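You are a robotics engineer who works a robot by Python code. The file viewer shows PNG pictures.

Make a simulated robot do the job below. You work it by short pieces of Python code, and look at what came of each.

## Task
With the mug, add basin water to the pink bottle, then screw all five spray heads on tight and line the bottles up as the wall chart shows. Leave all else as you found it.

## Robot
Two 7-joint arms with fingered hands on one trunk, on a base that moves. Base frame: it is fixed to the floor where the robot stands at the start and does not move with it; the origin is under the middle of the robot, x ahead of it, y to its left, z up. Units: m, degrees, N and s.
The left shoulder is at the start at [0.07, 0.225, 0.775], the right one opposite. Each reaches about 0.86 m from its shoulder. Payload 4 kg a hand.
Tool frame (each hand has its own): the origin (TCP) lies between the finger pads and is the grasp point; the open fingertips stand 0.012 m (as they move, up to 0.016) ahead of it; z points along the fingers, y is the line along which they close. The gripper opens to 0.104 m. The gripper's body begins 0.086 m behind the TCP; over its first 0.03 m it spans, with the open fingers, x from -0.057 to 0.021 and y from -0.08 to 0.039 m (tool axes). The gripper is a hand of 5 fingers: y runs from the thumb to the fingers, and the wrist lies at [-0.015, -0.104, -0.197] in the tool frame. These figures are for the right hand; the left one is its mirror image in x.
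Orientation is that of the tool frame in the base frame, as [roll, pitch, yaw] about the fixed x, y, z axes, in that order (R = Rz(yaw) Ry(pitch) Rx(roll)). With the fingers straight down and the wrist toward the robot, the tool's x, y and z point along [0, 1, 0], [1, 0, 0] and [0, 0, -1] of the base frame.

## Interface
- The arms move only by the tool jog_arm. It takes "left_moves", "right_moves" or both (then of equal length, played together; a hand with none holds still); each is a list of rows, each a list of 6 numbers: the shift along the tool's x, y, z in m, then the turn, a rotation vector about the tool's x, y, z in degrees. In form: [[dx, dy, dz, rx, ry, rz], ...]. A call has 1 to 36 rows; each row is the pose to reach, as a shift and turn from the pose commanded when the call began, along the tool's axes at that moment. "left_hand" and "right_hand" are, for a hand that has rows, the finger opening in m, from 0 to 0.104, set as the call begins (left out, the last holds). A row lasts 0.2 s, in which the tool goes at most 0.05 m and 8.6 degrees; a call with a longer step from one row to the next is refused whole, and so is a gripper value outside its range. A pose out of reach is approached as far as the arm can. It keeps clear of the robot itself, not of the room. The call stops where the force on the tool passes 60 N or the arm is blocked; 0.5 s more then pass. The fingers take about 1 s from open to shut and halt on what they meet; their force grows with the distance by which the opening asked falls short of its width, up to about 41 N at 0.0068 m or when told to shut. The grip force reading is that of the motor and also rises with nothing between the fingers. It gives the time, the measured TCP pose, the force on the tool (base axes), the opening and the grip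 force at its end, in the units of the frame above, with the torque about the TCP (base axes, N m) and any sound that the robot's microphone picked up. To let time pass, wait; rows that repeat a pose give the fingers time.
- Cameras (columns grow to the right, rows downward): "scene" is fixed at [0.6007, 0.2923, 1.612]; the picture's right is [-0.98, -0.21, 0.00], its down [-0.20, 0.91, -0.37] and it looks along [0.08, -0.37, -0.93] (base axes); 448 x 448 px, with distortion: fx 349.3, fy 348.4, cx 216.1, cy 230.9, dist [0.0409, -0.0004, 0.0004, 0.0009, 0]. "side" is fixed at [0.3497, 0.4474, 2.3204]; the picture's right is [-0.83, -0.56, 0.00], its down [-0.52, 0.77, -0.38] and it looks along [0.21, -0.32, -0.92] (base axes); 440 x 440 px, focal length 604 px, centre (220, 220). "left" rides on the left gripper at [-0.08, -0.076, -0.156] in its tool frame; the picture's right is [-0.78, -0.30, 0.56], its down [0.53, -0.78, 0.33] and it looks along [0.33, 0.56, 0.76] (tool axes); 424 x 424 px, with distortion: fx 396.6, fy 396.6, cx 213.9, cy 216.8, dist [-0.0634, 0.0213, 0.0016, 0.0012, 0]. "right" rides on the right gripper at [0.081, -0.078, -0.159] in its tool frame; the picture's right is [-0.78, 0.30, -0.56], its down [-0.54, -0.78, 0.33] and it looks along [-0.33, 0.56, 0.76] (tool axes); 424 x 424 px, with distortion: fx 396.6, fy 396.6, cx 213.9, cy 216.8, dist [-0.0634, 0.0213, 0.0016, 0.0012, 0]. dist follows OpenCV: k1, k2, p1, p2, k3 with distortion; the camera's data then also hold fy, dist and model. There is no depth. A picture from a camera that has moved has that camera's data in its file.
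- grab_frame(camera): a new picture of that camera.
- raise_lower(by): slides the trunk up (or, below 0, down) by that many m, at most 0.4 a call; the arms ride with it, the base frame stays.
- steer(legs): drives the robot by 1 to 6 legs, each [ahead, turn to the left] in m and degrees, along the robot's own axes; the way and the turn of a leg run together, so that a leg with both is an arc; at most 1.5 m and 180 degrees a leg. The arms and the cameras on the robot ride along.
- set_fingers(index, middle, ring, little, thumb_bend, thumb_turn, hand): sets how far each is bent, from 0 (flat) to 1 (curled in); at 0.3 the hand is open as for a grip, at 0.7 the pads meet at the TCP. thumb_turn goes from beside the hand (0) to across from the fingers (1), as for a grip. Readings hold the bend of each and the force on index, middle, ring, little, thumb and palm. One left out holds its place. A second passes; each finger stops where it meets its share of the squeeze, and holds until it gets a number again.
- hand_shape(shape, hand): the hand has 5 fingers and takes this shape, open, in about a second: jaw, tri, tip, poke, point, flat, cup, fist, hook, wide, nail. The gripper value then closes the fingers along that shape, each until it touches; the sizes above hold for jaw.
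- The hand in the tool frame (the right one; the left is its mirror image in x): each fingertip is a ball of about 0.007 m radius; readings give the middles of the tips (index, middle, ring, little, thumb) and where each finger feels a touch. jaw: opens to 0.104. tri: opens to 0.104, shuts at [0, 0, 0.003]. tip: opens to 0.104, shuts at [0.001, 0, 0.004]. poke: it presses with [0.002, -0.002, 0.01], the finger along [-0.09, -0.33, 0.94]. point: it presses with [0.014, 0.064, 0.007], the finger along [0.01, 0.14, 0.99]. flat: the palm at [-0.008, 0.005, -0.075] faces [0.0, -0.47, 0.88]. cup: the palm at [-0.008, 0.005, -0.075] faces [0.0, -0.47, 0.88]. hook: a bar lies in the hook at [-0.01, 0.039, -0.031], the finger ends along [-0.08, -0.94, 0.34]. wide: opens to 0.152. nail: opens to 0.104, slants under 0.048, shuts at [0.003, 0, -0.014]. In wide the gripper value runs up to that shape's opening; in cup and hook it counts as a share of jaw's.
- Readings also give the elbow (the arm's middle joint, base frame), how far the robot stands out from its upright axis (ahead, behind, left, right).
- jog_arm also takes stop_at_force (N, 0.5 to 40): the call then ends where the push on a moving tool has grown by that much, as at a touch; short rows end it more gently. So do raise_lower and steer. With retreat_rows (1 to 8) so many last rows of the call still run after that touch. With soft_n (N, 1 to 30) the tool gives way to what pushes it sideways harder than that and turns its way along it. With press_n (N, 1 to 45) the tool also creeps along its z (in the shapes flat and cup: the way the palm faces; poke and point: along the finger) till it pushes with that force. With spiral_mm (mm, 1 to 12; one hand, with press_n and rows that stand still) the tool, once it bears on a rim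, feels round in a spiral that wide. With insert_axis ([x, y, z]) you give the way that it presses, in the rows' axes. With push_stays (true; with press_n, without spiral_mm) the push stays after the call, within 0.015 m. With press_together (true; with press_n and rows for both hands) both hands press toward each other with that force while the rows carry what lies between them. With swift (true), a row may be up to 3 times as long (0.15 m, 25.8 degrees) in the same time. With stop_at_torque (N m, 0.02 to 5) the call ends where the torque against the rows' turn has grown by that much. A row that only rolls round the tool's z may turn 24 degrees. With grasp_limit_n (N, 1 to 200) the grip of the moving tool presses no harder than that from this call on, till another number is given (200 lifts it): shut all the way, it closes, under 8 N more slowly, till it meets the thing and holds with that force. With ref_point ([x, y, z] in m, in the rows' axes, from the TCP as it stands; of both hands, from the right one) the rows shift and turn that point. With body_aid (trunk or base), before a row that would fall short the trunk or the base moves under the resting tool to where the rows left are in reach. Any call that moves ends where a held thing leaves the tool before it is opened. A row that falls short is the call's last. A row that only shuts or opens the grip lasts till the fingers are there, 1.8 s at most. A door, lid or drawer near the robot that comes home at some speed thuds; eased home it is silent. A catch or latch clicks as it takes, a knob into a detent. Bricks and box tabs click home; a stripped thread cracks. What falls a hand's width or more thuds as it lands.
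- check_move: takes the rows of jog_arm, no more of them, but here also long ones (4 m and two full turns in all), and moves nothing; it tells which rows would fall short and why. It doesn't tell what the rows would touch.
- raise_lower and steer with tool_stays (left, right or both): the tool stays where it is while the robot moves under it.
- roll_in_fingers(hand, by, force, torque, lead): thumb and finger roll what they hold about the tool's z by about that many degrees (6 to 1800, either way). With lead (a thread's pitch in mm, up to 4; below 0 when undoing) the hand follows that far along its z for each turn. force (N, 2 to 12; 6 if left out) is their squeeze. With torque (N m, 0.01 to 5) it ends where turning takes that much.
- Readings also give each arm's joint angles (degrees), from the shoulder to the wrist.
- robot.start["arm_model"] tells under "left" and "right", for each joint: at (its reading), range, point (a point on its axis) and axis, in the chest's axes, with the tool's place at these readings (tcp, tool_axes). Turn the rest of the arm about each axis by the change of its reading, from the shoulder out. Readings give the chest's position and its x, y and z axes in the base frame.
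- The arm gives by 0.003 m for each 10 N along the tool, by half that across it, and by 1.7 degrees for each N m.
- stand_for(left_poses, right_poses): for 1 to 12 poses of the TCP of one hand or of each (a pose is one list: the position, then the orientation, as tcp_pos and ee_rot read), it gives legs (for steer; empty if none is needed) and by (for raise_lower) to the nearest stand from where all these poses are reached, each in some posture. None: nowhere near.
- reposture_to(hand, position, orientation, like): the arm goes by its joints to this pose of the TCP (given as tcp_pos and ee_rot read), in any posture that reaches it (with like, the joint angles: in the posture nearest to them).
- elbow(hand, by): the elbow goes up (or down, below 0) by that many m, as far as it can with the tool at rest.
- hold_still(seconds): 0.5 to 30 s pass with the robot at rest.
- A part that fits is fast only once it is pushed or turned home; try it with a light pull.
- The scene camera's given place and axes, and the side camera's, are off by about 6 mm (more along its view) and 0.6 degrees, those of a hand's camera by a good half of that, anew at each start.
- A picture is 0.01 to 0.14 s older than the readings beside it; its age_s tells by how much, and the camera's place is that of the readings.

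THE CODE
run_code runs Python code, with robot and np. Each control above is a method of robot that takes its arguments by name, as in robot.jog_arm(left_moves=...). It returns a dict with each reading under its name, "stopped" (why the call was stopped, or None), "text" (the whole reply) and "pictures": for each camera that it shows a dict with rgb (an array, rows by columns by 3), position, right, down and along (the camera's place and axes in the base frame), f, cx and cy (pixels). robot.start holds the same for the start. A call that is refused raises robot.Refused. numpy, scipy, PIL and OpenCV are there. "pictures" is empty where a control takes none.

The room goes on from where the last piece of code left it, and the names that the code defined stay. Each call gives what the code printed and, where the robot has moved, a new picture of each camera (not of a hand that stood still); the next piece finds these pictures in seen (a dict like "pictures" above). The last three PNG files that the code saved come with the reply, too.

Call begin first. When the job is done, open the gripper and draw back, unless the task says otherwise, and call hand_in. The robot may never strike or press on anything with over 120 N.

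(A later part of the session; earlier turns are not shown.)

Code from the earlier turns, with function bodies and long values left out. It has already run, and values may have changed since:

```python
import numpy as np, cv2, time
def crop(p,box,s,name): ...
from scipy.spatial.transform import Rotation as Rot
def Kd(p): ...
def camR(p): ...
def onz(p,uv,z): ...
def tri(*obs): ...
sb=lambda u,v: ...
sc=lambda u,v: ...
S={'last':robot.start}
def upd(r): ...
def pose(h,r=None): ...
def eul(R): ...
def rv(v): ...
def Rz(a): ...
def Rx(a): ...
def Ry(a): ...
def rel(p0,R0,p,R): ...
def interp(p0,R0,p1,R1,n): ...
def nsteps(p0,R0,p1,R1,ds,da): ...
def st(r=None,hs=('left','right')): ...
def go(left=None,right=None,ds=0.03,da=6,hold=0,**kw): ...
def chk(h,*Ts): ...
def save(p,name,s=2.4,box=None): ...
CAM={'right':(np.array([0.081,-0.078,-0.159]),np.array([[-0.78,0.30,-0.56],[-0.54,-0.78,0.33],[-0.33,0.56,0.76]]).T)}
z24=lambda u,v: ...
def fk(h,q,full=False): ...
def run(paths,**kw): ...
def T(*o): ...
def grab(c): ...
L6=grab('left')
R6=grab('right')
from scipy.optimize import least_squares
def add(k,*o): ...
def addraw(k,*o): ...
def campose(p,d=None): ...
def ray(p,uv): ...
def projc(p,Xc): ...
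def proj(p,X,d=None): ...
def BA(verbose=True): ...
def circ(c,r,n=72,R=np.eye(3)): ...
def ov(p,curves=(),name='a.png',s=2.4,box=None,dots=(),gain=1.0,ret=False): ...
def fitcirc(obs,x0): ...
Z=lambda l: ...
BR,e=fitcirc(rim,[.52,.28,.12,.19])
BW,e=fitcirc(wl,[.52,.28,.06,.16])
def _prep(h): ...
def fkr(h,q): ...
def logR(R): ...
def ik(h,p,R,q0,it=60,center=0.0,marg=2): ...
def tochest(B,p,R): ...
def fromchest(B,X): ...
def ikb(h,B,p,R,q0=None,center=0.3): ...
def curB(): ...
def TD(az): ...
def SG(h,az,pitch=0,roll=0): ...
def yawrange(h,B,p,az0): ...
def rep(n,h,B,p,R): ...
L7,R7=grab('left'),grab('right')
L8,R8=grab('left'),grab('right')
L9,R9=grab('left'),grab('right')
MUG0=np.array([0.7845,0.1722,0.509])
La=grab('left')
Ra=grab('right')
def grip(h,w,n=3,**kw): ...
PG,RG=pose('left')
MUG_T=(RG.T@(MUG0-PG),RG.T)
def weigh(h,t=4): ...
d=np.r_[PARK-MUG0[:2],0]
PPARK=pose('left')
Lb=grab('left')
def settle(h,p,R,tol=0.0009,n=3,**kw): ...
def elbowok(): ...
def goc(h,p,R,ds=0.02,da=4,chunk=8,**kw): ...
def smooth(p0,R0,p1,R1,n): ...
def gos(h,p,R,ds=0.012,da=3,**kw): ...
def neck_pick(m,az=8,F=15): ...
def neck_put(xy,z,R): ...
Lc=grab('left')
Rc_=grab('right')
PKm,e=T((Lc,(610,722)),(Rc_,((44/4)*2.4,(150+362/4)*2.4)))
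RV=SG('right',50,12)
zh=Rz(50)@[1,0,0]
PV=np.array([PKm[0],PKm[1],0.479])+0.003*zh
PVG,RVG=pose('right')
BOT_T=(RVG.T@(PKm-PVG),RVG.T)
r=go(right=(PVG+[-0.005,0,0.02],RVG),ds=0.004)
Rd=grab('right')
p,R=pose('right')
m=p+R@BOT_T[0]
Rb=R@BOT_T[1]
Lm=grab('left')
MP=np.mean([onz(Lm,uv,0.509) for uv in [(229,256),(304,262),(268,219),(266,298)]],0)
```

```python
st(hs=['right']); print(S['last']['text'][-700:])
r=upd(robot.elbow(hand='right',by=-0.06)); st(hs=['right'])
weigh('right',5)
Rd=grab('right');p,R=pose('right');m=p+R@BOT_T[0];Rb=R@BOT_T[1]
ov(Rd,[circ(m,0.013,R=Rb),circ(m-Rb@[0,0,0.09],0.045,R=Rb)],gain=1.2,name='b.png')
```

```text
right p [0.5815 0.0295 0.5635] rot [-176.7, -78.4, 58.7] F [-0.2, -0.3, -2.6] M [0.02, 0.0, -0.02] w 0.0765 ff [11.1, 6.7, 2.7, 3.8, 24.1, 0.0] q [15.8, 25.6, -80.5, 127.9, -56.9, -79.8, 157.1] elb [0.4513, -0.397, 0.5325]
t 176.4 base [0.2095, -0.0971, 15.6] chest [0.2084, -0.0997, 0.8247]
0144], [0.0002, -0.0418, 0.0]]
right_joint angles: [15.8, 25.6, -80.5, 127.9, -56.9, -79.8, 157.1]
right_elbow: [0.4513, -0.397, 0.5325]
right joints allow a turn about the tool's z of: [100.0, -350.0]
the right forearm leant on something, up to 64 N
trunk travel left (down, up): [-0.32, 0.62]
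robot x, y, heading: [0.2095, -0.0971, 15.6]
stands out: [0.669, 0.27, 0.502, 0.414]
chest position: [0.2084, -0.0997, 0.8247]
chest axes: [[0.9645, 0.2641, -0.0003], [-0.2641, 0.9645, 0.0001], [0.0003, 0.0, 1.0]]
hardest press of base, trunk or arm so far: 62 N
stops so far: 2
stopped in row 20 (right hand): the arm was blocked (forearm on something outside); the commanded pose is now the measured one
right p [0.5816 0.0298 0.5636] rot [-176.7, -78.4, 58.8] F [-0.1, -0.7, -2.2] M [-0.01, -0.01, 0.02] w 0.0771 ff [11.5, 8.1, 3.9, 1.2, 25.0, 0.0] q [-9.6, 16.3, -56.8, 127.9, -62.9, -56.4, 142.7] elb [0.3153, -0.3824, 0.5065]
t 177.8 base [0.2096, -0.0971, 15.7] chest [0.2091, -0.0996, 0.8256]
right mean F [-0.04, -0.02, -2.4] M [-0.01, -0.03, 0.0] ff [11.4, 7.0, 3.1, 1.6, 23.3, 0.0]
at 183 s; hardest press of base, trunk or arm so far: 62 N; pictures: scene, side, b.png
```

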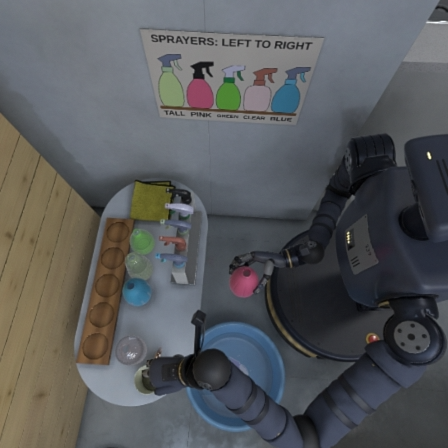

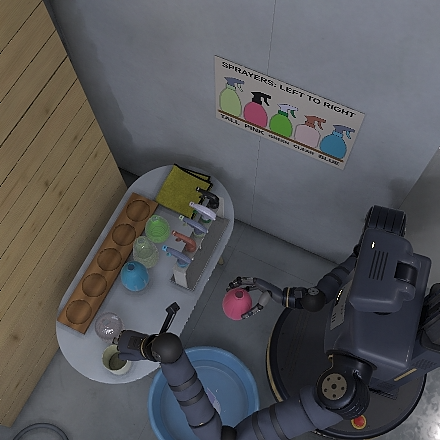

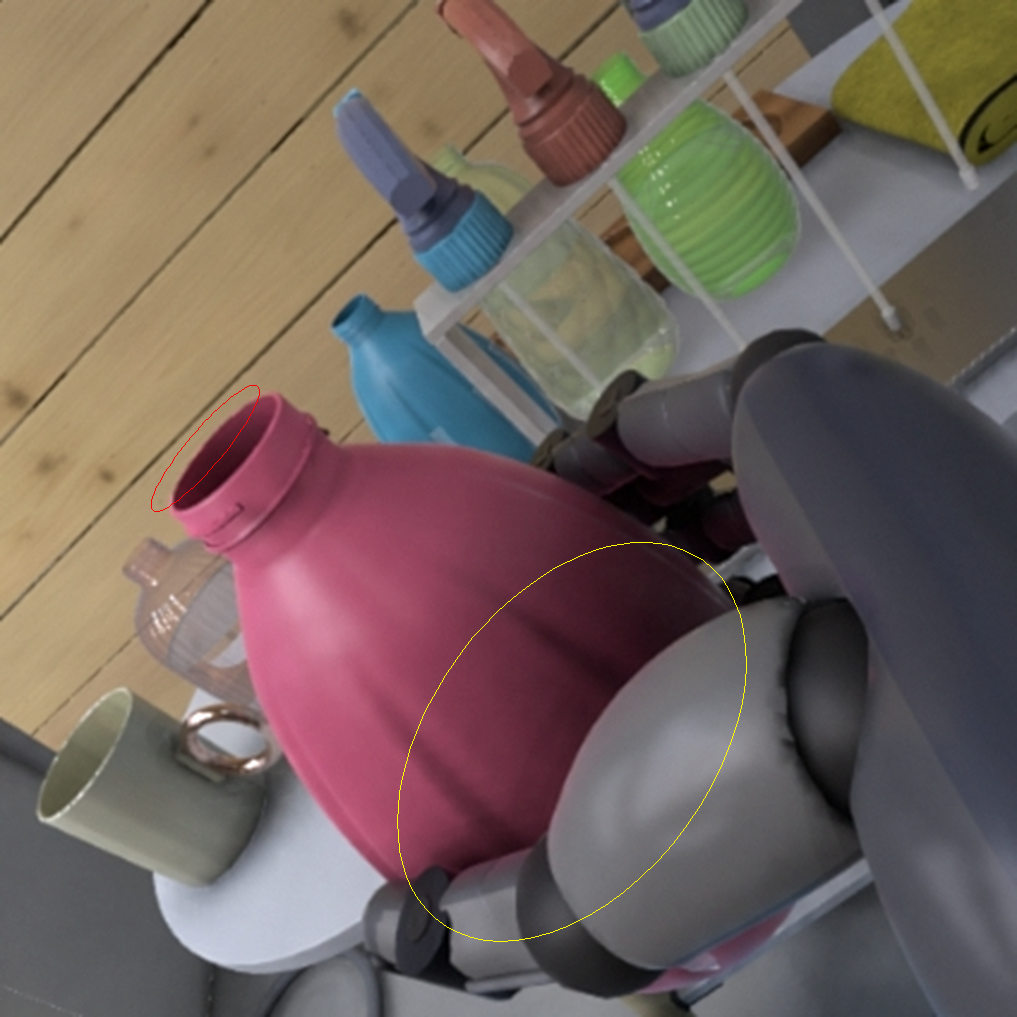

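```python
def predict(h,path,q=None,B=None,center=0.0):
    B=B or curB();q=np.radians(S['last'][h+'_joint angles']) if q is None else q;out=[]
    for p,R in path:
        pc,Rc=tochest(B,p,R);q,ok,ps=ik(h,pc,Rc,q,center=center,marg=0,it=30);out.append((ok,fromchest(B,ps)[3],q))
    return out
pth=interp(np.array([0.7487,0.1849,0.4991]),SG('right',50,12),np.array([0.66,0.12,0.53]),SG('right',58,12),10)+interp(np.array([0.66,0.12,0.53]),SG('right',58,12),np.array([0.5815,0.0295,0.5635]),SG('right',62,12),10)
o=predict('right',pth,np.radians([34.1,-5.0,-73.7,71.7,-49.5,-71.8,172.0]));print(o[9][1],o[-1][1],np.degrees(o[-1][2]))
pth=interp(np.array([0.72,0.36,0.66]),RG,np.array([0.8,0.25,0.7]),TD(8),20)
for p in (La,Lb,Lc,Lm,L6,L7,L8,L9):
    pp,R=pose('left',p['rd']);print(R.T@(p['position']-pp),np.degrees(Rot.from_matrix(CAM['left'][1].T@R.T@camR(p)).as_rotvec()))
for p in (Ra,Rc_,Rd,R6,R7,R8,R9):
    pp,R=pose('right',p['rd']);print(R.T@(p['position']-pp),np.degrees(Rot.from_matrix(CAM['right'][1].T@R.T@camR(p)).as_rotvec()))
for i in range(4):
    p=grab('right');print(p['position'],p['along'],p['rd']['right_tcp_pos'],p['rd']['right_ee_rot'])
    if i%2: upd(robot.hold_still(seconds=0.5))
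```

```text
[ 0.4935 -0.2998  0.5344] [ 0.4712 -0.3919  0.5387] [ 19.437   26.1167 -84.1783 128.0963 -56.0574 -83.4963 158.3882]
[-0.0806 -0.0766 -0.1555] [ 0.0529 -0.07   -0.1438]
[-0.0795 -0.0744 -0.1563] [-0.2749  0.0072  0.0231]
[-0.0805 -0.0768 -0.1559] [-0.0397 -0.1596  0.0538]
[-0.0794 -0.0759 -0.1569] [ 0.0253 -0.0729 -0.0471]
[-0.08   -0.0765 -0.1577] [-0.0302 -0.3062 -0.1222]
[-0.0801 -0.0744 -0.1558] [-0.1638 -0.0593 -0.058 ]
[-0.0792 -0.0756 -0.1569] [-0.0739 -0.0425 -0.0553]
[-0.0802 -0.0766 -0.1552] [-0.1349 -0.0196  0.056 ]
[ 0.0819 -0.079  -0.1575] [-0.0474  0.153  -0.0811]
[ 0.0815 -0.0781 -0.1583] [-0.1229  0.0259 -0.0224]
[ 0.0819 -0.078  -0.1587] [-0.2195 -0.0302  0.006 ]
[ 0.0822 -0.0783 -0.1565] [-0.134   0.1908 -0.0566]
[ 0.0807 -0.0789 -0.1587] [0.0529 0.0388 0.2795]
[ 0.0819 -0.0801 -0.1583] [0.1007 0.1482 0.1099]
[ 0.0802 -0.079  -0.1589] [ 0.0637  0.0398 -0.0342]
[ 0.4485 -0.0568  0.6767] [ 0.8026  0.3446 -0.4869] [0.5814, 0.03, 0.5637] [-176.7, -78.4, 58.8]
[ 0.4485 -0.0568  0.6767] [ 0.8026  0.3446 -0.4869] [0.5814, 0.03, 0.5637] [-176.7, -78.4, 58.8]
[ 0.4485 -0.0568  0.6767] [ 0.8026  0.3445 -0.4869] [0.5815, 0.0299, 0.5637] [-176.7, -78.4, 58.8]
[ 0.4485 -0.0568  0.6767] [ 0.8026  0.3445 -0.4869] [0.5815, 0.0299, 0.5637] [-176.7, -78.4, 58.8]
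at 184 s; hardest press of base, trunk or arm so far: 62 N; pictures: scene, side
```

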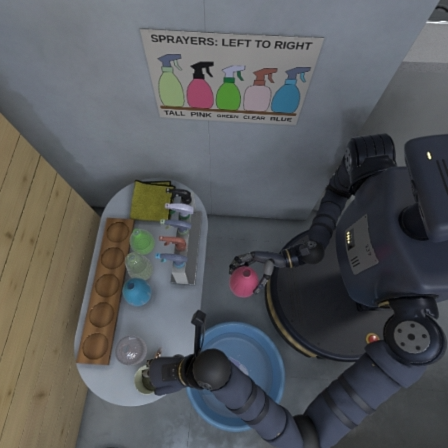

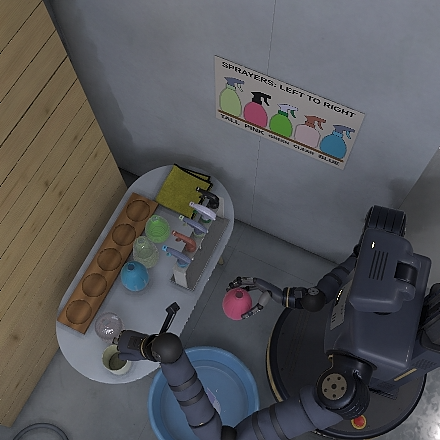

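```python
def clr(e):
    e=np.array(e);u=np.array([0.9857,0.1686]);n=np.array([-0.1686,0.9857])
    d=e[:2]-[0.30,-0.475];w=np.hypot(d@n,min(0,d@u)*0.5)
    d=e[:2]-[0.30,0.517];s=np.linalg.norm([max(0,d@u),max(0,-d@n),max(0,e[2]-0.87)])
    t=np.linalg.norm([max(0,0.70-e[0]),max(0,e[2]-0.65)])
    return min(w,s,t+0.02)-0.052
_run2=run
class Unsafe(Exception): pass
def run(paths,need=0.028,**kw):
    for h in paths:
        o=predict(h,paths[h]);c=[clr(x[1]) for x in o];c0=clr(S['last'][h+'_elbow'])
        if not all(x[0] for x in o): print('predict: IK fails',h,[i for i,x in enumerate(o) if not x[0]],np.degrees(o[-1][2]).round())
        if min(c)<min(need,c0-0.004): raise Unsafe(f'{h} elbow {o[int(np.argmin(c))][1]} clr {min(c):.3f}')
    r=_run2(paths,**kw)
    for h in paths:
        if clr(r[h+'_elbow'])<need: print('close elbow',h,r[h+'_elbow'])
    return r
def goc(h,p,R,ds=0.02,da=4,chunk=6,**kw):
    p0,R0=pose(h);p=np.array(p,float);pth=interp(p0,R0,p,R,nsteps(p0,R0,p,R,ds,da));i=0;tries=0
    while i<len(pth):
        o=predict(h,pth[i:]); k=len(o) if min(clr(x[1]) for x in o)>0.11 else chunk
        try: r=run({h:pth[i:i+k]},**kw)
        except Unsafe as ex:
            tries+=1;print(ex)
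            if tries>4: raise
            r=upd(robot.elbow(hand=h,by=-0.04));print(' ->',r[h+'_elbow']);continue
        if r['stopped']: raise RuntimeError('stopped')
        i+=k
    return r
r=upd(robot.hand_shape(shape='jaw',hand='left')); print(r['left_gripper_width'])
goc('left',[0.76,0.28,0.68],TD(10),chunk=4)
r=upd(robot.elbow(hand='left',by=-0.06)); st(hs=['left'])
goc('left',[0.75,0.32,0.64],RG,chunk=4); st(hs=['left'])
goc('left',PPARK[0]-0.08*RG[:,2]+[0,0,0.08],RG,chunk=3); 
goc('left',PPARK[0]-0.07*RG[:,2]+[0,0,0.005],RG,chunk=3); st(hs=['left'])
Lb=grab('left'); ov(Lb,[circ(MP,0.039)],gain=1.5)
```

```text
0.0961
left p [0.76   0.2797 0.6802] rot [-179.8, 0.1, 99.8] F [-0.1, -0.3, 0.3] M [-0.01, -0.03, 0.03] w 0.0971 ff [0.0, 0.1, 0.1, 0.0, 0.0, 0.1] q [51.7, 13.6, -10.1, 94.7, 19.8, -106.2, 8.0] elb [0.4531, 0.2768, 0.6431]
t 187.1 base [0.2096, -0.0971, 15.7] chest [0.2089, -0.0994, 0.8259]
left p [0.7482 0.3196 0.6394] rot [178.1, 77.5, 143.7] F [0.1, 0.4, -0.6] M [-0.03, 0.0, 0.0] w 0.0971 ff [0.1, 0.0, 0.0, 0.0, 0.0, 0.1] q [12.9, 10.3, 13.5, 108.4, 39.6, -48.2, 55.8] elb [0.2867, 0.2219, 0.5135]
t 192.1 base [0.2096, -0.0971, 15.7] chest [0.2092, -0.0998, 0.8244]
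left p [0.7414 0.3968 0.5034] rot [178.7, 77.6, 144.2] F [1.0, 0.4, 0.1] M [-0.01, 0.0, 0.01] w 0.0971 ff [0.1, 0.0, 0.1, 0.1, 0.0, 0.0] q [9.8, 17.3, 14.5, 81.4, 76.3, -32.2, 18.8] elb [0.2593, 0.2536, 0.5188]
t 195.8 base [0.2096, -0.0971, 15.7] chest [0.2092, -0.0999, 0.8244]
at 196 s; hardest press of base, trunk or arm so far: 62 N; pictures: scene, left, side, a.png
```

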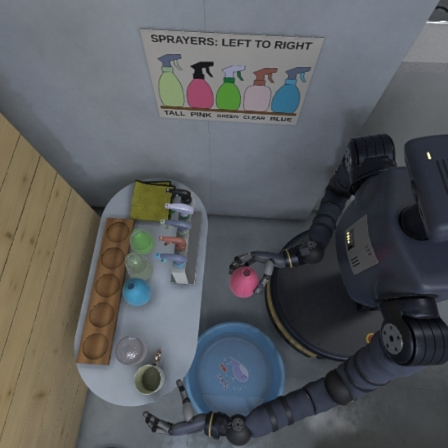

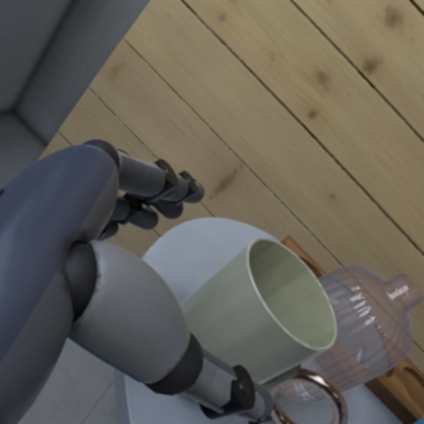

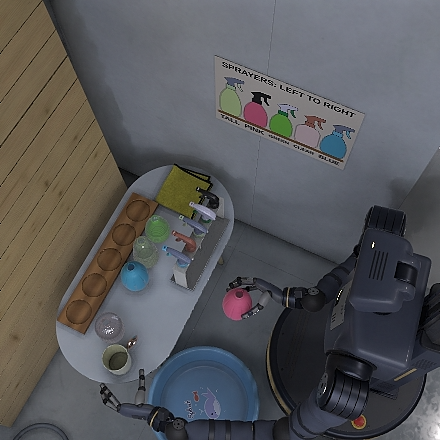

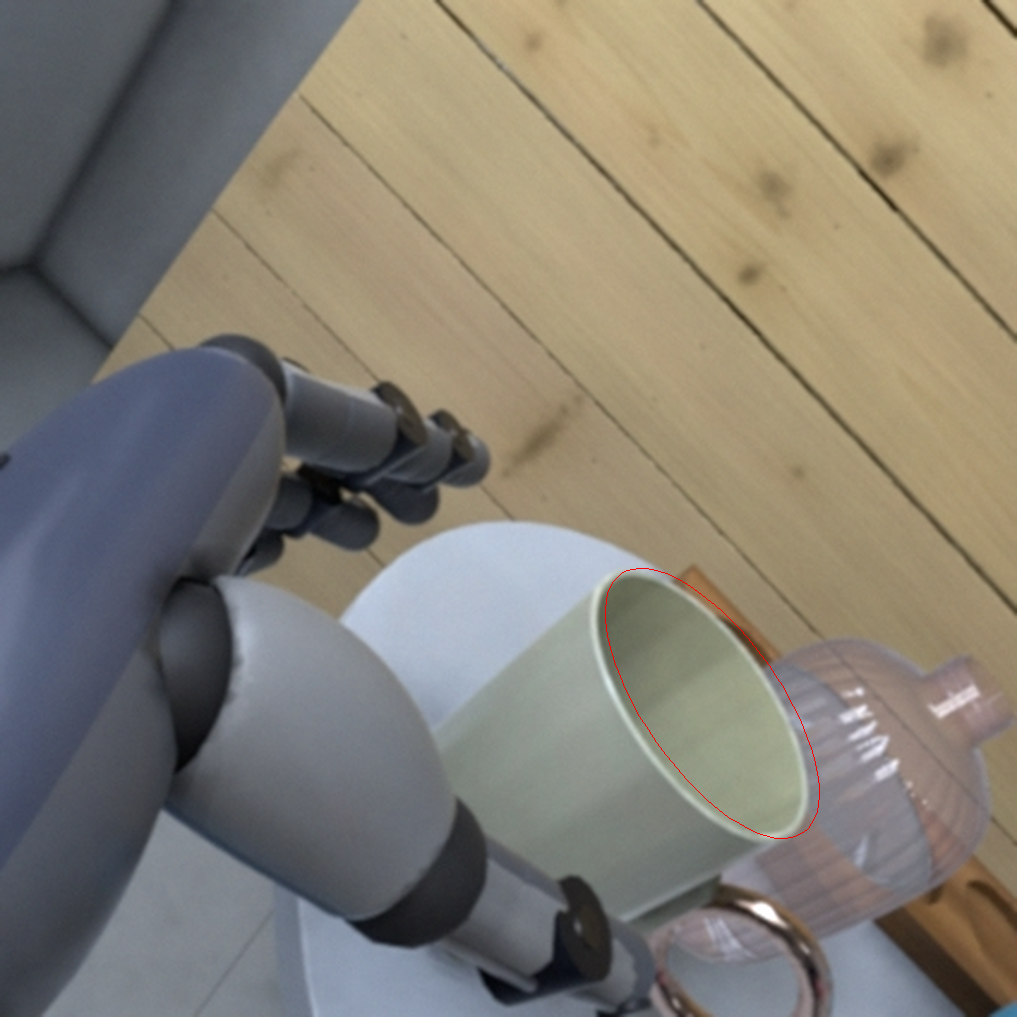

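```python
r=grip('left',0.104,grasp_limit_n=200)
r=go(left=(PPARK[0],RG),ds=0.008,stop_at_force=3); settle('left',PPARK[0],RG)
r=grip('left',0.0,n=4,grasp_limit_n=28)
p,R=pose('left'); gos('left',p+[0,0,0.03],R,ds=0.008); M0=weigh('left',15)
Lb=grab('left');p,R=pose('left'); ov(Lb,[circ(p+R@MUG_T[0],0.039,R=R@MUG_T[1])],gain=1.5)
```

```text
left w 0.0971 f 0.1 [0.0, 0.1, 0.0, 0.1, 0.1, 0.0] F [-0.5, -0.4, -0.5] M [0.01, 0.01, -0.02] tips [[-0.0062, 0.0583, 0.0035], [0.0114, 0.0592, 0.0039], [0.028, 0.0602, -0.0001], [0.043, 0.0565, -0.0194], [-0.0012, -0.0591, 0.0011]]
settled left [0.0004 0.0006 0.0005] [ 0.2  0.1 -0.3]
left w 0.0697 f 28.2 [15.1, 8.0, 4.0, 0.0, 27.1, 0.0] F [-0.2, -0.2, 0.8] M [0.06, 0.02, 0.02] tips [[-0.005, 0.0417, 0.0037], [0.011, 0.0415, 0.0041], [0.0282, 0.0409, 0.0001], [0.0429, 0.0401, -0.0115], [-0.0011, -0.0429, 0.0027]]
left mean F [-0.03, -0.04, -0.87] M [0.01, 0.0, 0.01] ff [15.9, 8.2, 3.8, 0.3, 27.8, 0.1]
at 222 s; hardest press of base, trunk or arm so far: 62 N; pictures: scene, left, side, a.png
```

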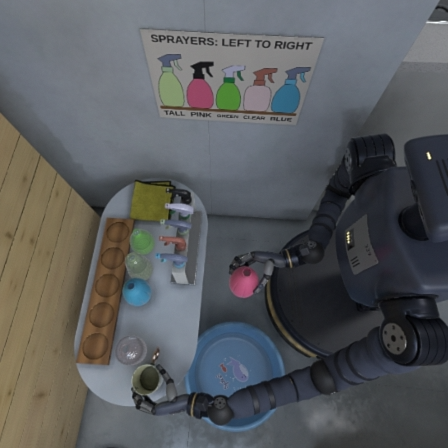

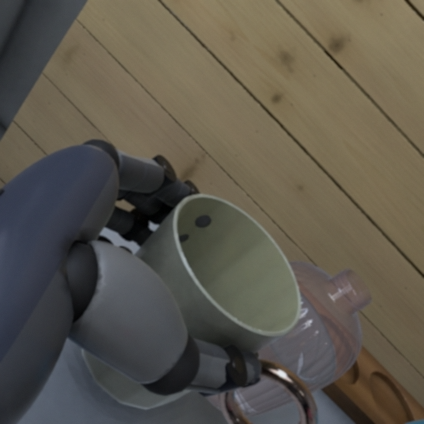

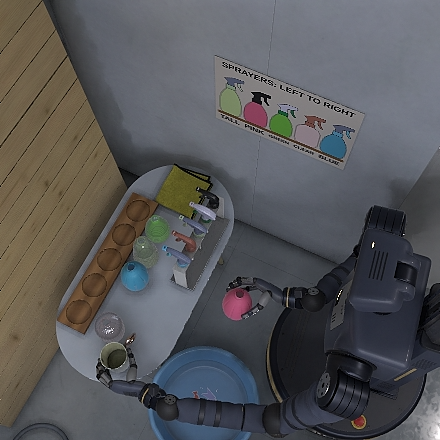

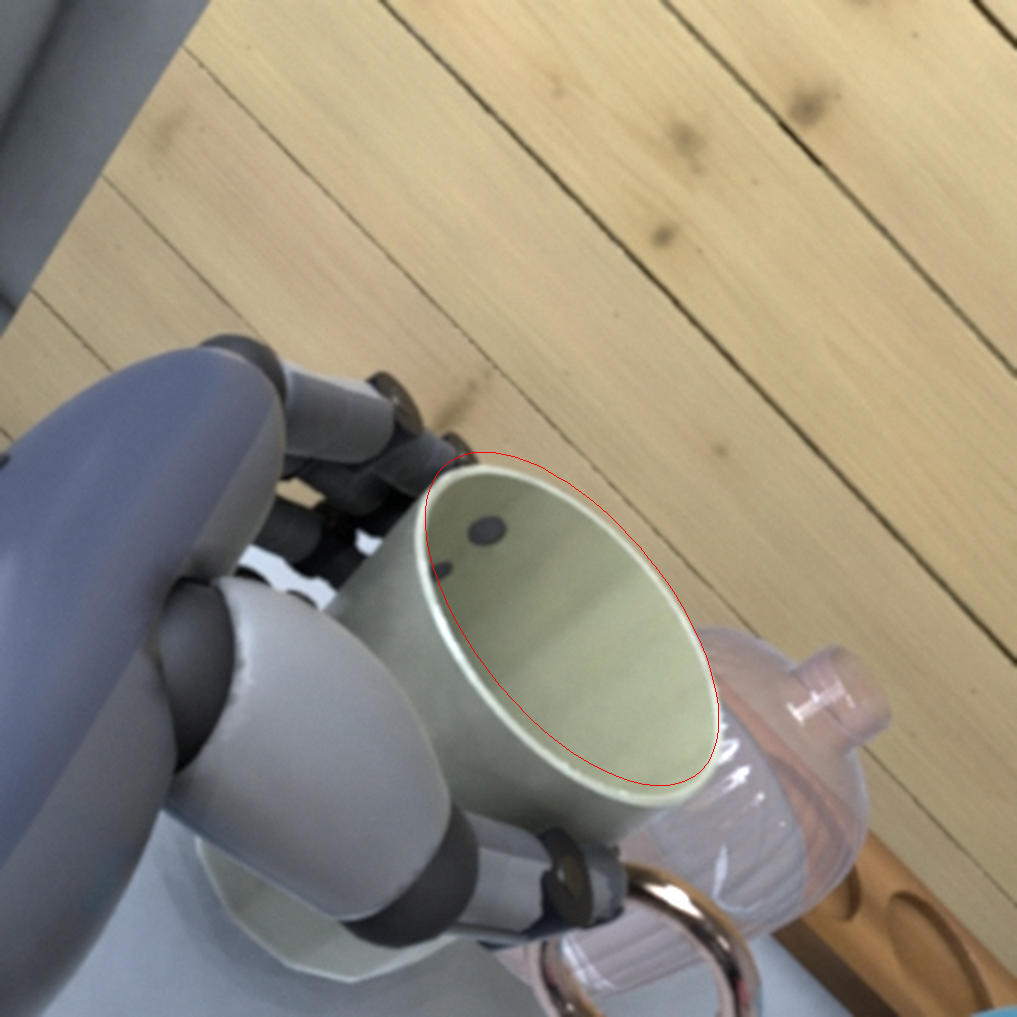

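```python
def fit_ring(obs,c0,R0,r,sig_t=0.004,sig_a=3):
    # 5-dof fit of a circle of known radius to picked outline points
    def f(x):
        c=c0+x[:3];R=R0@rv([x[3],x[4],0]);n=R[:,2];res=[]
        for p,uvs in obs:
            C=proj(p,circ(c,r,360,R))
            for uv in uvs:
                dd=np.linalg.norm(C-uv,axis=1);i=min(max(int(np.argmin(dd)),1),359);t=C[i+1]-C[i-1];t/=np.linalg.norm(t)
                res.append((t[0]*(uv[1]-C[i][1])-t[1]*(uv[0]-C[i][0]))/0.7)
        return np.r_[res,x[:3]/sig_t,x[3:]/sig_a]
    s=least_squares(f,np.zeros(5),x_scale=[.001]*3+[1,1],diff_step=None);print('fit',s.x,np.abs(s.fun).max().round(2))
    return c0+s.x[:3],R0@rv([s.x[3],s.x[4],0])
c,Rm=fit_ring([(Lb,Z([(414,540),(430,487),(485,465),(560,486),(640,553),(700,650),(721,735),(700,790),(645,808),(560,775),(480,700),(430,610)]))],p+R@MUG_T[0],R@MUG_T[1],0.039)
MUG_T=(R.T@(c-p),R.T@Rm);print(MUG_T)
ov(Lb,[circ(c,0.039,R=Rm)],gain=1.5)
def mugpose(ref,X,th,az):
    # tool pose that puts mug point ref (mug axes, x = pouring side) at X, tipped th toward azimuth az
    Rmug=Rz(az)@Ry(th); Rm0=Rmug@Rz(35)   # Rm0: the mug's original world axes
    R=Rm0@MUG_T[1].T; c=np.array(X,float)-Rmug@np.array(ref,float)
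    return c-R@MUG_T[0],R
LIP=[0.039,0,0];HEEL=[0.036,0,-0.097];CEN=[0,0,0]
goc('left',*mugpose(CEN,[0.62,0.34,0.54],0,-35),ds=0.015)
goc('left',*mugpose(CEN,[0.56,0.31,0.45],40,-35),ds=0.015,da=3); st(hs=['left'])
r=upd(robot.raise_lower(by=-0.17)); st()
goc('left',*mugpose(HEEL,[0.50,0.32,0.16],70,-35),ds=0.015,da=3); st(hs=['left'])
Le=grab('left'); ov(Le,[circ(BR[:3],BR[3]),circ(BW[:3],BW[3])],gain=1.5,name='b.png')
```

```text
fit [-0.0042 -0.0017 -0.0005 -0.3848 -1.9193] 1.05
(array([-0.0247, -0.0032, -0.0088]), array([[-0.2065,  0.1325, -0.9694],
       [ 0.5696,  0.8219, -0.0091],
       [ 0.7955, -0.5541, -0.2452]]))
left p [0.5493 0.3228 0.4259] rot [-179.6, 36.1, 145.7] F [0.9, 0.0, -0.9] M [-0.03, 0.0, 0.01] w 0.0671 ff [15.9, 8.2, 3.5, 0.1, 27.5, 0.0] q [-20.4, 12.8, 16.8, 122.1, 23.0, -55.3, 44.5] elb [0.1048, 0.1841, 0.521]
t 228.1 base [0.2096, -0.0971, 15.7] chest [0.2092, -0.0997, 0.8244]
left p [0.5486 0.3233 0.2578] rot [-179.6, 36.2, 145.7] F [0.1, 1.2, -1.4] M [-0.02, 0.01, 0.01] w 0.0671 ff [15.9, 8.2, 3.5, 0.2, 27.5, 0.0] q [-20.5, 13.1, 16.7, 122.1, 23.0, -55.2, 44.9] elb [0.1036, 0.1865, 0.3488]
right p [0.5823 0.0308 0.3941] rot [-176.7, -78.4, 58.7] F [-0.3, -1.0, -1.8] M [-0.01, 0.0, 0.01] w 0.0763 ff [10.7, 7.8, 3.1, 3.0, 23.9, 0.1] q [-9.8, 16.1, -56.6, 128.0, -62.9, -56.2, 142.5] elb [0.3125, -0.3807, 0.3388]
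t 230.8 base [0.2096, -0.0971, 15.7] chest [0.2084, -0.0998, 0.6557]
left p [0.546  0.2886 0.2158] rot [180.0, 6.0, 145.6] F [0.3, -0.1, -0.6] M [-0.02, -0.04, -0.02] w 0.0671 ff [15.9, 8.2, 3.4, 0.1, 27.4, 0.0] q [-10.7, 14.0, -5.3, 120.1, -12.4, -79.7, 52.7] elb [0.1563, 0.2002, 0.3384]
t 233.4 base [0.2096, -0.0971, 15.7] chest [0.209, -0.0984, 0.6554]
at 233 s; hardest press of base, trunk or arm so far: 62 N; pictures: scene, right, left, side, a.png, b.png
```

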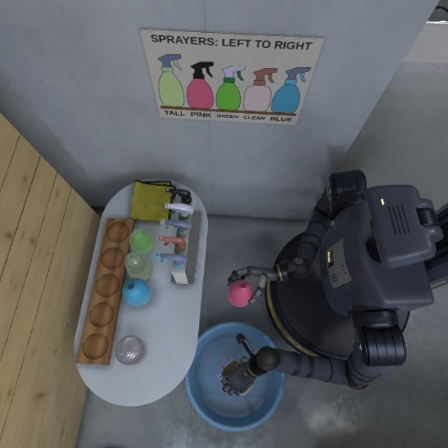

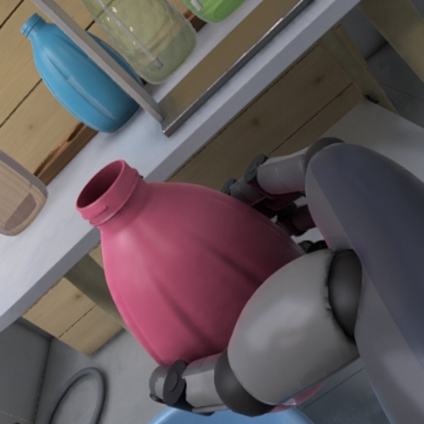

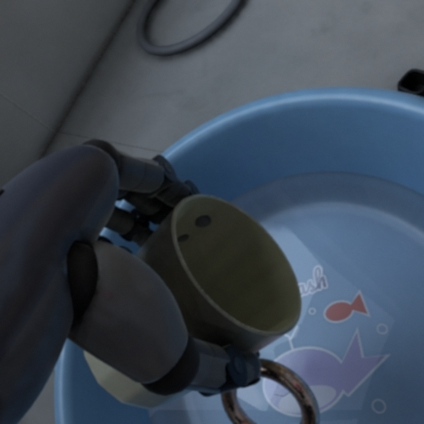

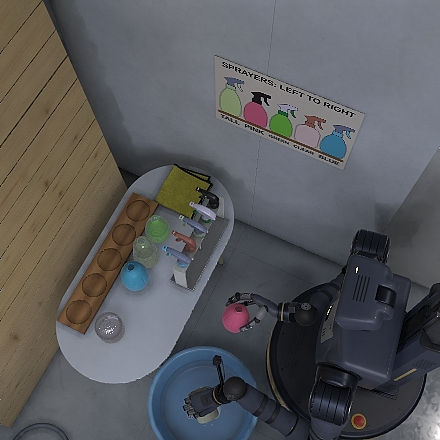

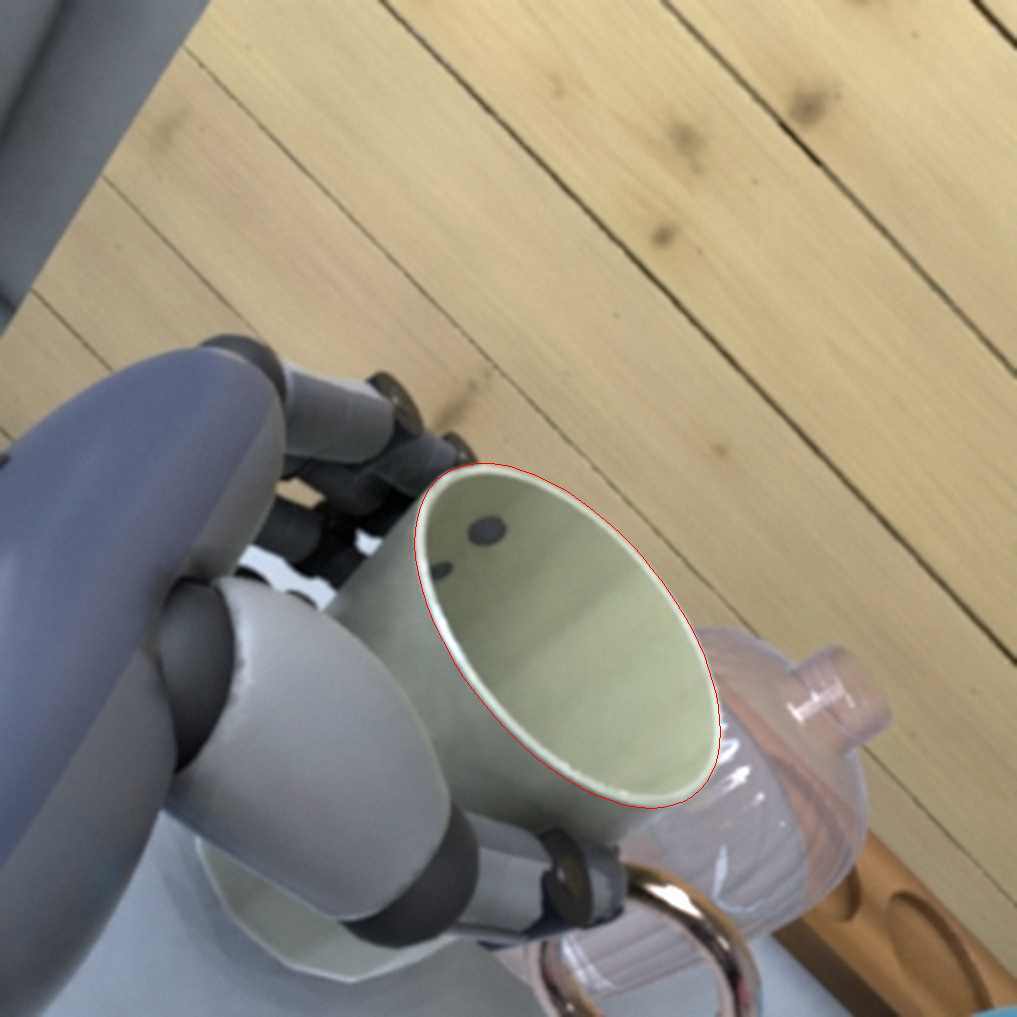

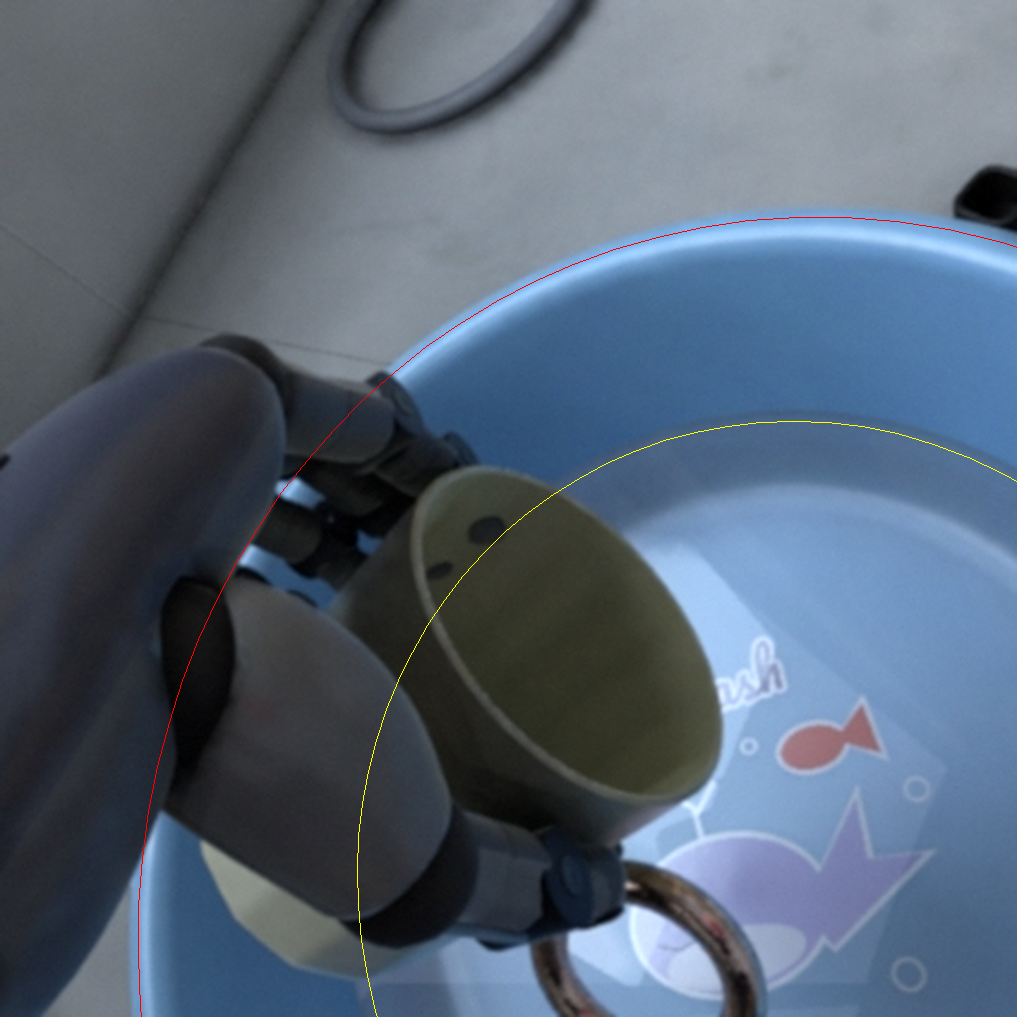

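```python
goc('left',*mugpose(HEEL,[0.50,0.325,0.07],76,-35),ds=0.015,da=3)
r=go(left=mugpose(HEEL,[0.50,0.325,0.012],76,-35),ds=0.004,stop_at_force=3); st(hs=['left'])
weigh('left',3)
Le=grab('left'); ov(Le,[],gain=1.8,name='a.png')
p,R=pose('left');print('heel',p+R@MUG_T[0]+R@MUG_T[1]@Rz(-35)@HEEL,'lip',p+R@MUG_T[0]+R@MUG_T[1]@Rz(-35)@LIP)
```

```text
left p [0.552  0.2931 0.0629] rot [-179.8, -0.2, 145.5] F [-0.5, 0.5, 0.0] M [-0.01, -0.01, -0.03] w 0.0667 ff [16.2, 8.2, 3.5, 0.4, 28.1, 0.0] q [-6.8, 13.3, -13.3, 89.7, -22.2, -60.6, 64.9] elb [0.1787, 0.1982, 0.3315]
t 238.6 base [0.2096, -0.0971, 15.7] chest [0.209, -0.0985, 0.6555]
left mean F [0.0, 0.2, 0.11] M [-0.01, 0.04, 0.0] ff [16.9, 8.3, 3.3, 0.6, 28.7, 0.0]
heel [0.5001 0.3255 0.0133] lip [0.5778 0.271  0.0336]
at 242 s; hardest press of base, trunk or arm so far: 62 N; pictures: scene, left, side, a.png
```

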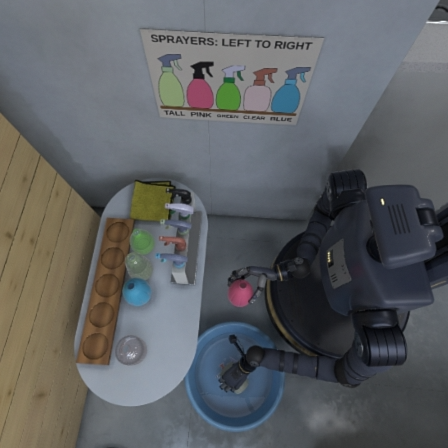

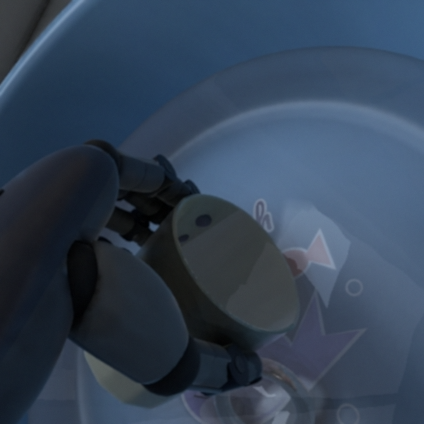

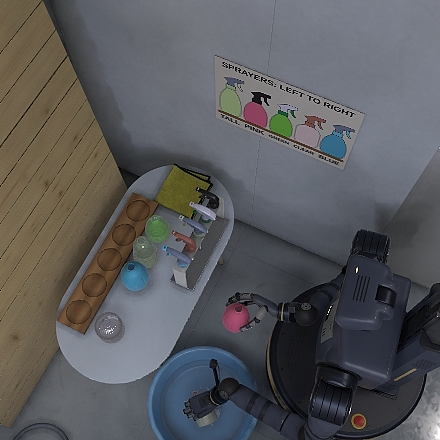

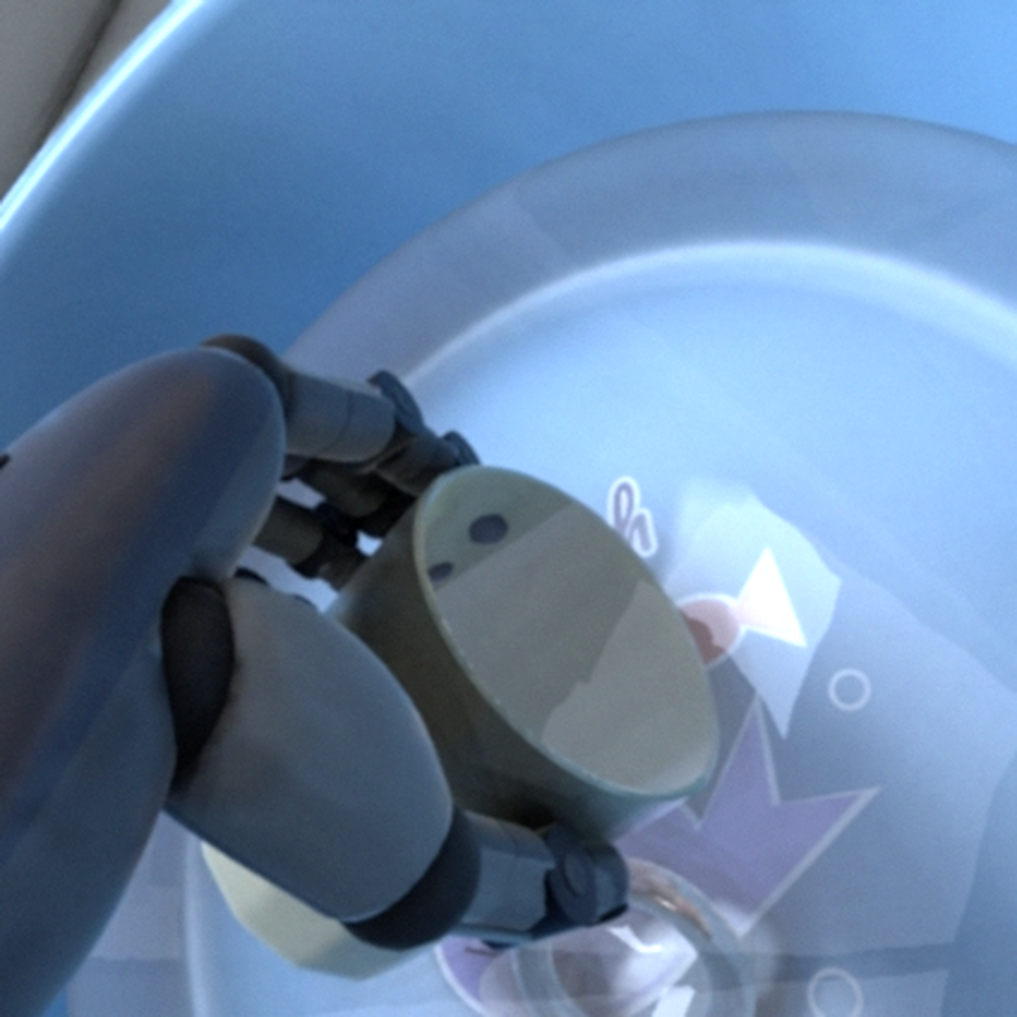

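```python
weigh('left',3)
def mugpath(ref,Xs,ths,az=-35): return [mugpose(ref,X,t,az) for X,t in zip(Xs,ths)]
n=24;ths=np.linspace(76,52,n+1)[1:]
r=run({'left':mugpath(HEEL,[[0.50,0.325,0.0125]]*n,ths)}); weigh('left',2)
n=24;ths=np.linspace(52,30,n+1)[1:];s=np.linspace(0,1,n+1)[1:];s=s*s*(3-2*s)
r=run({'left':mugpath(HEEL,[[0.50+0.02*k,0.325-0.015*k,0.0125+0.14*k] for k in s],ths)}); st(hs=['left'])
M1=weigh('left',12); print('water g',(M0-M1)/9.81*1000)
Le=grab('left'); ov(Le,[],gain=1.8,name='a.png')
```

```text
left mean F [-0.04, 0.19, 0.28] M [-0.02, 0.05, -0.01] ff [17.0, 8.3, 3.2, 0.6, 28.8, 0.1]
left mean F [-0.14, 0.0, -0.83] M [0.02, -0.03, -0.01] ff [16.8, 8.6, 3.3, 0.1, 28.7, 0.0]
left p [0.5276 0.3086 0.2291] rot [-179.9, 45.8, 145.9] F [-0.4, -0.5, -2.2] M [-0.01, 0.0, 0.0] w 0.0646 ff [17.0, 8.9, 2.9, 0.0, 28.8, 0.0] q [-33.3, 33.6, 4.4, 117.4, 15.3, -27.4, 78.0] elb [0.0383, 0.2812, 0.4142]
t 256.9 base [0.2096, -0.0971, 15.7] chest [0.2091, -0.0984, 0.6557]
left mean F [-0.02, -0.04, -2.17] M [0.0, -0.05, 0.01] ff [15.3, 8.9, 3.1, 0.0, 27.3, 0.1]
water g 132.51783893985728
at 269 s; hardest press of base, trunk or arm so far: 62 N; pictures: scene, left, side, a.png
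```

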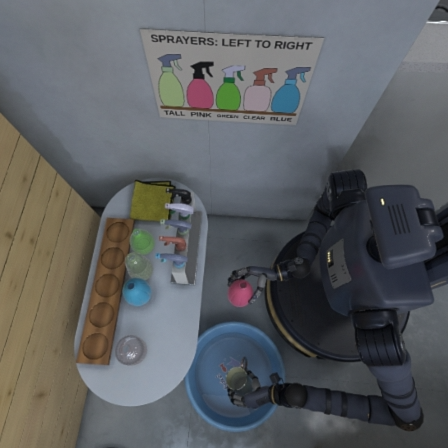

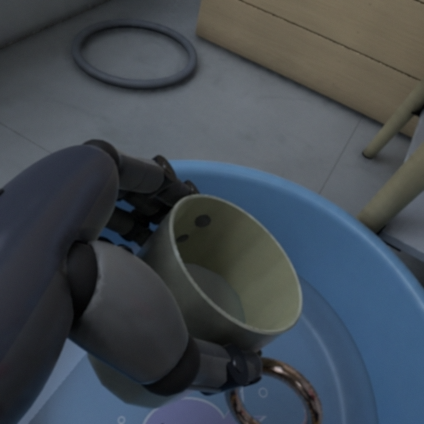

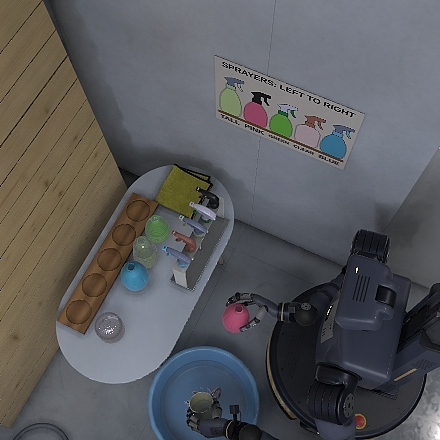

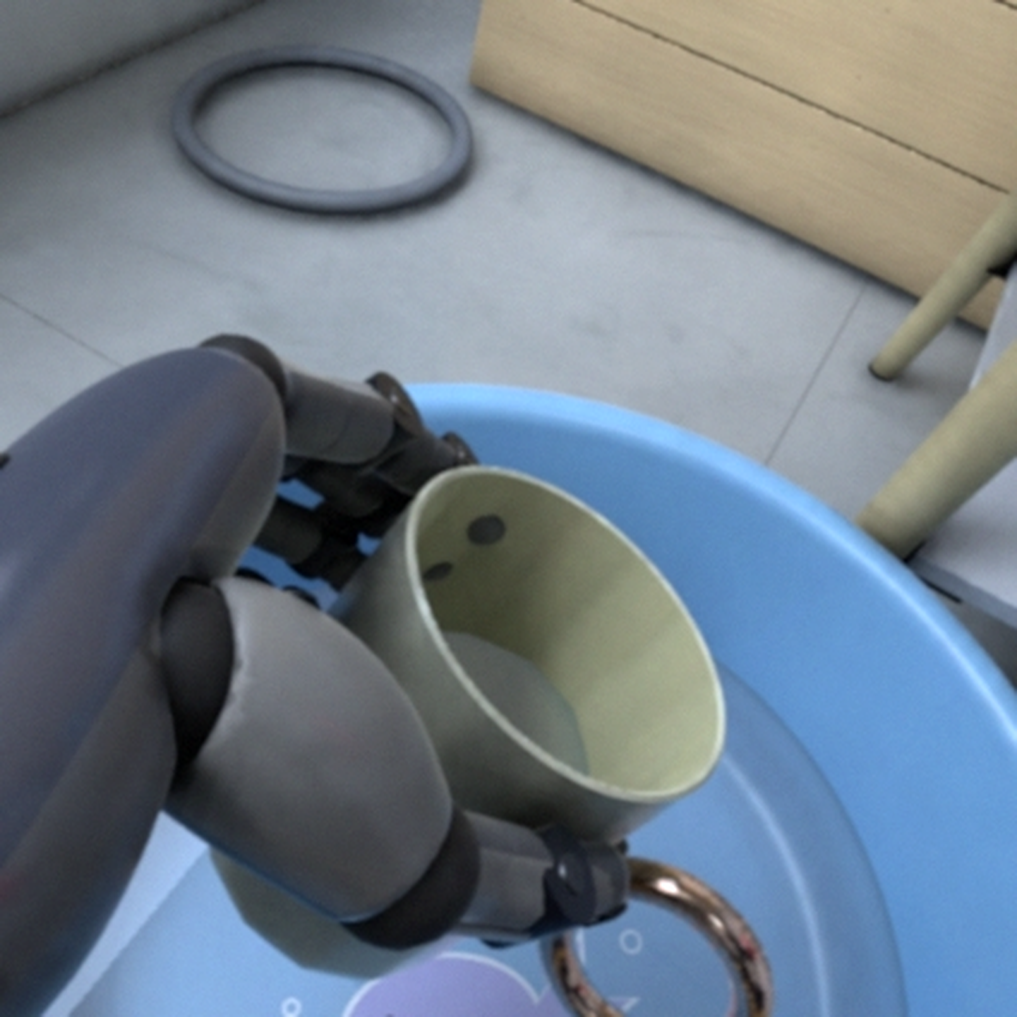

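```python
gos('left',*mugpose(LIP,[0.545,0.345,0.31],35,-35),ds=0.012)
r=upd(robot.raise_lower(by=0.06)); st()
Rd=grab('right');p,R=pose('right');m=p+R@BOT_T[0];Rb=R@BOT_T[1]
ov(Rd,[circ(m,0.013,R=Rb),circ(m-Rb@[0,0,0.09],0.045,R=Rb)],gain=1.2,name='b.png')
def botpose(X,az):
    R=Rz(az-50)@BOT_T[1].T; return np.array(X,float)-R@BOT_T[0],R
for az in (70,80,90):
    tp=botpose([0.57,0.25,0.32],az); print(az); chk('right',tp); o=predict('right',interp(p,R,*tp,20)); print([round(clr(x[1]),3) for x in o[::3]],o[-1])
chk('left',*[mugpose(LIP,[0.57,0.25,0.33],t,-35) for t in (50,70,90,100)])
o=predict('left',[mugpose(LIP,[0.57,0.25,0.33],t,-35) for t in range(40,105,5)]);print(o[-3],o[-1])
```

```text
left p [0.5083 0.3742 0.3702] rot [-179.4, 40.9, 145.8] F [0.1, -0.7, -1.2] M [0.0, -0.03, 0.02] w 0.0655 ff [15.3, 9.0, 3.0, 0.1, 27.2, 0.0] q [-43.1, 50.9, 20.2, 125.0, 30.0, -34.3, 81.7] elb [0.0261, 0.355, 0.5556]
right p [0.5818 0.0289 0.453 ] rot [-176.7, -78.4, 58.7] F [0.2, 0.6, -2.6] M [0.01, 0.0, 0.05] w 0.0761 ff [10.9, 8.0, 3.3, 3.2, 24.9, 0.0] q [-10.0, 16.0, -56.4, 127.9, -63.0, -55.9, 142.5] elb [0.312, -0.3815, 0.3965]
t 273.2 base [0.2096, -0.0971, 15.7] chest [0.2076, -0.1002, 0.7141]
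70
right hand would fall short: row 1 (row 1: joint 7 at its end (1 is at the shoulder); short by 0.092 m and 2.0 degrees; no clear posture reaches the last pose from here; it does with the tool turned by [2.0, 6.0, 29.0] degrees about the base axes; with body_aid the robot looks for a place from which the rows are in reach)
right fingertips at the last pose, as now bent (base frame): [[0.613, 0.243, 0.25], [0.615, 0.239, 0.233], [0.615, 0.231, 0.219], [0.603, 0.219, 0.207], [0.528, 0.271, 0.245]]
[np.float64(0.045), np.float64(0.068), np.float64(0.092), np.float64(0.118), np.float64(0.146), np.float64(0.156), np.float64(0.173)] (np.False_, array([ 0.3497, -0.2317,  0.3906]), array([-0.1056, -0.2516, -0.7724,  1.0282, -1.755 , -0.5855,  3.002 ]))
80
right hand would fall short: row 1 (row 1: joint 7 at its end (1 is at the shoulder); short by 0.081 m and 5.0 degrees; no clear posture reaches the last pose from here; it does with the base -0.2 m ahead and 0.0 to the left and the trunk moved by -0.15; it does with the tool turned by [-10.0, 4.0, 10.0] degrees about the base axes; with body_aid the robot looks for a place from which the rows are in reach)
right fingertips at the last pose, as now bent (base frame): [[0.613, 0.251, 0.25], [0.617, 0.247, 0.233], [0.617, 0.24, 0.219], [0.608, 0.225, 0.207], [0.525, 0.264, 0.245]]
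[np.float64(0.043), np.float64(0.06), np.float64(0.08), np.float64(0.102), np.float64(0.126), np.float64(0.156), np.float64(0.153)] (np.False_, array([ 0.3697, -0.2484,  0.3891]), array([-0.0696, -0.1942, -0.7695,  1.0785, -1.7118, -0.388 ,  3.002 ]))
90
right hand would fall short: row 1 (row 1: joint 7 at its end (1 is at the shoulder); short by 0.071 m and 7.0 degrees; no clear posture reaches the last pose from here; it does with the base -0.1 m ahead and 0.0 to the left and the trunk moved by -0.15; it does with the tool turned by [0.0, 3.0, 15.0] degrees about the base axes; with body_aid the robot looks for a place from which the rows are in reach)
right fingertips at the last pose, as now bent (base frame): [[0.613, 0.259, 0.25], [0.617, 0.255, 0.233], [0.619, 0.248, 0.219], [0.612, 0.232, 0.207], [0.524, 0.256, 0.245]]
[np.float64(0.041), np.float64(0.052), np.float64(0.068), np.float64(0.087), np.float64(0.109), np.float64(0.16), np.float64(0.14)] (np.False_, array([ 0.3812, -0.26  ,  0.3889]), array([-0.0449, -0.1658, -0.7088,  1.1041, -1.7194, -0.1528,  3.002 ]))
every row is in reach
left fingertips at the last pose, as now bent (base frame): [[0.583, 0.295, 0.366], [0.57, 0.303, 0.372], [0.559, 0.311, 0.383], [0.549, 0.312, 0.399], [0.532, 0.228, 0.368]]
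(np.True_, array([0.2598, 0.1903, 0.3914]), array([ 0.1219,  0.1408, -0.2894,  2.1434, -0.5347, -1.959 ,  0.6308])) (np.True_, array([0.2878, 0.1637, 0.3932]), array([ 0.1828,  0.0416, -0.3216,  2.0281, -0.7419, -2.    ,  0.4787]))
at 273 s; hardest press of base, trunk or arm so far: 62 N; pictures: scene, right, left, side, b.png
```

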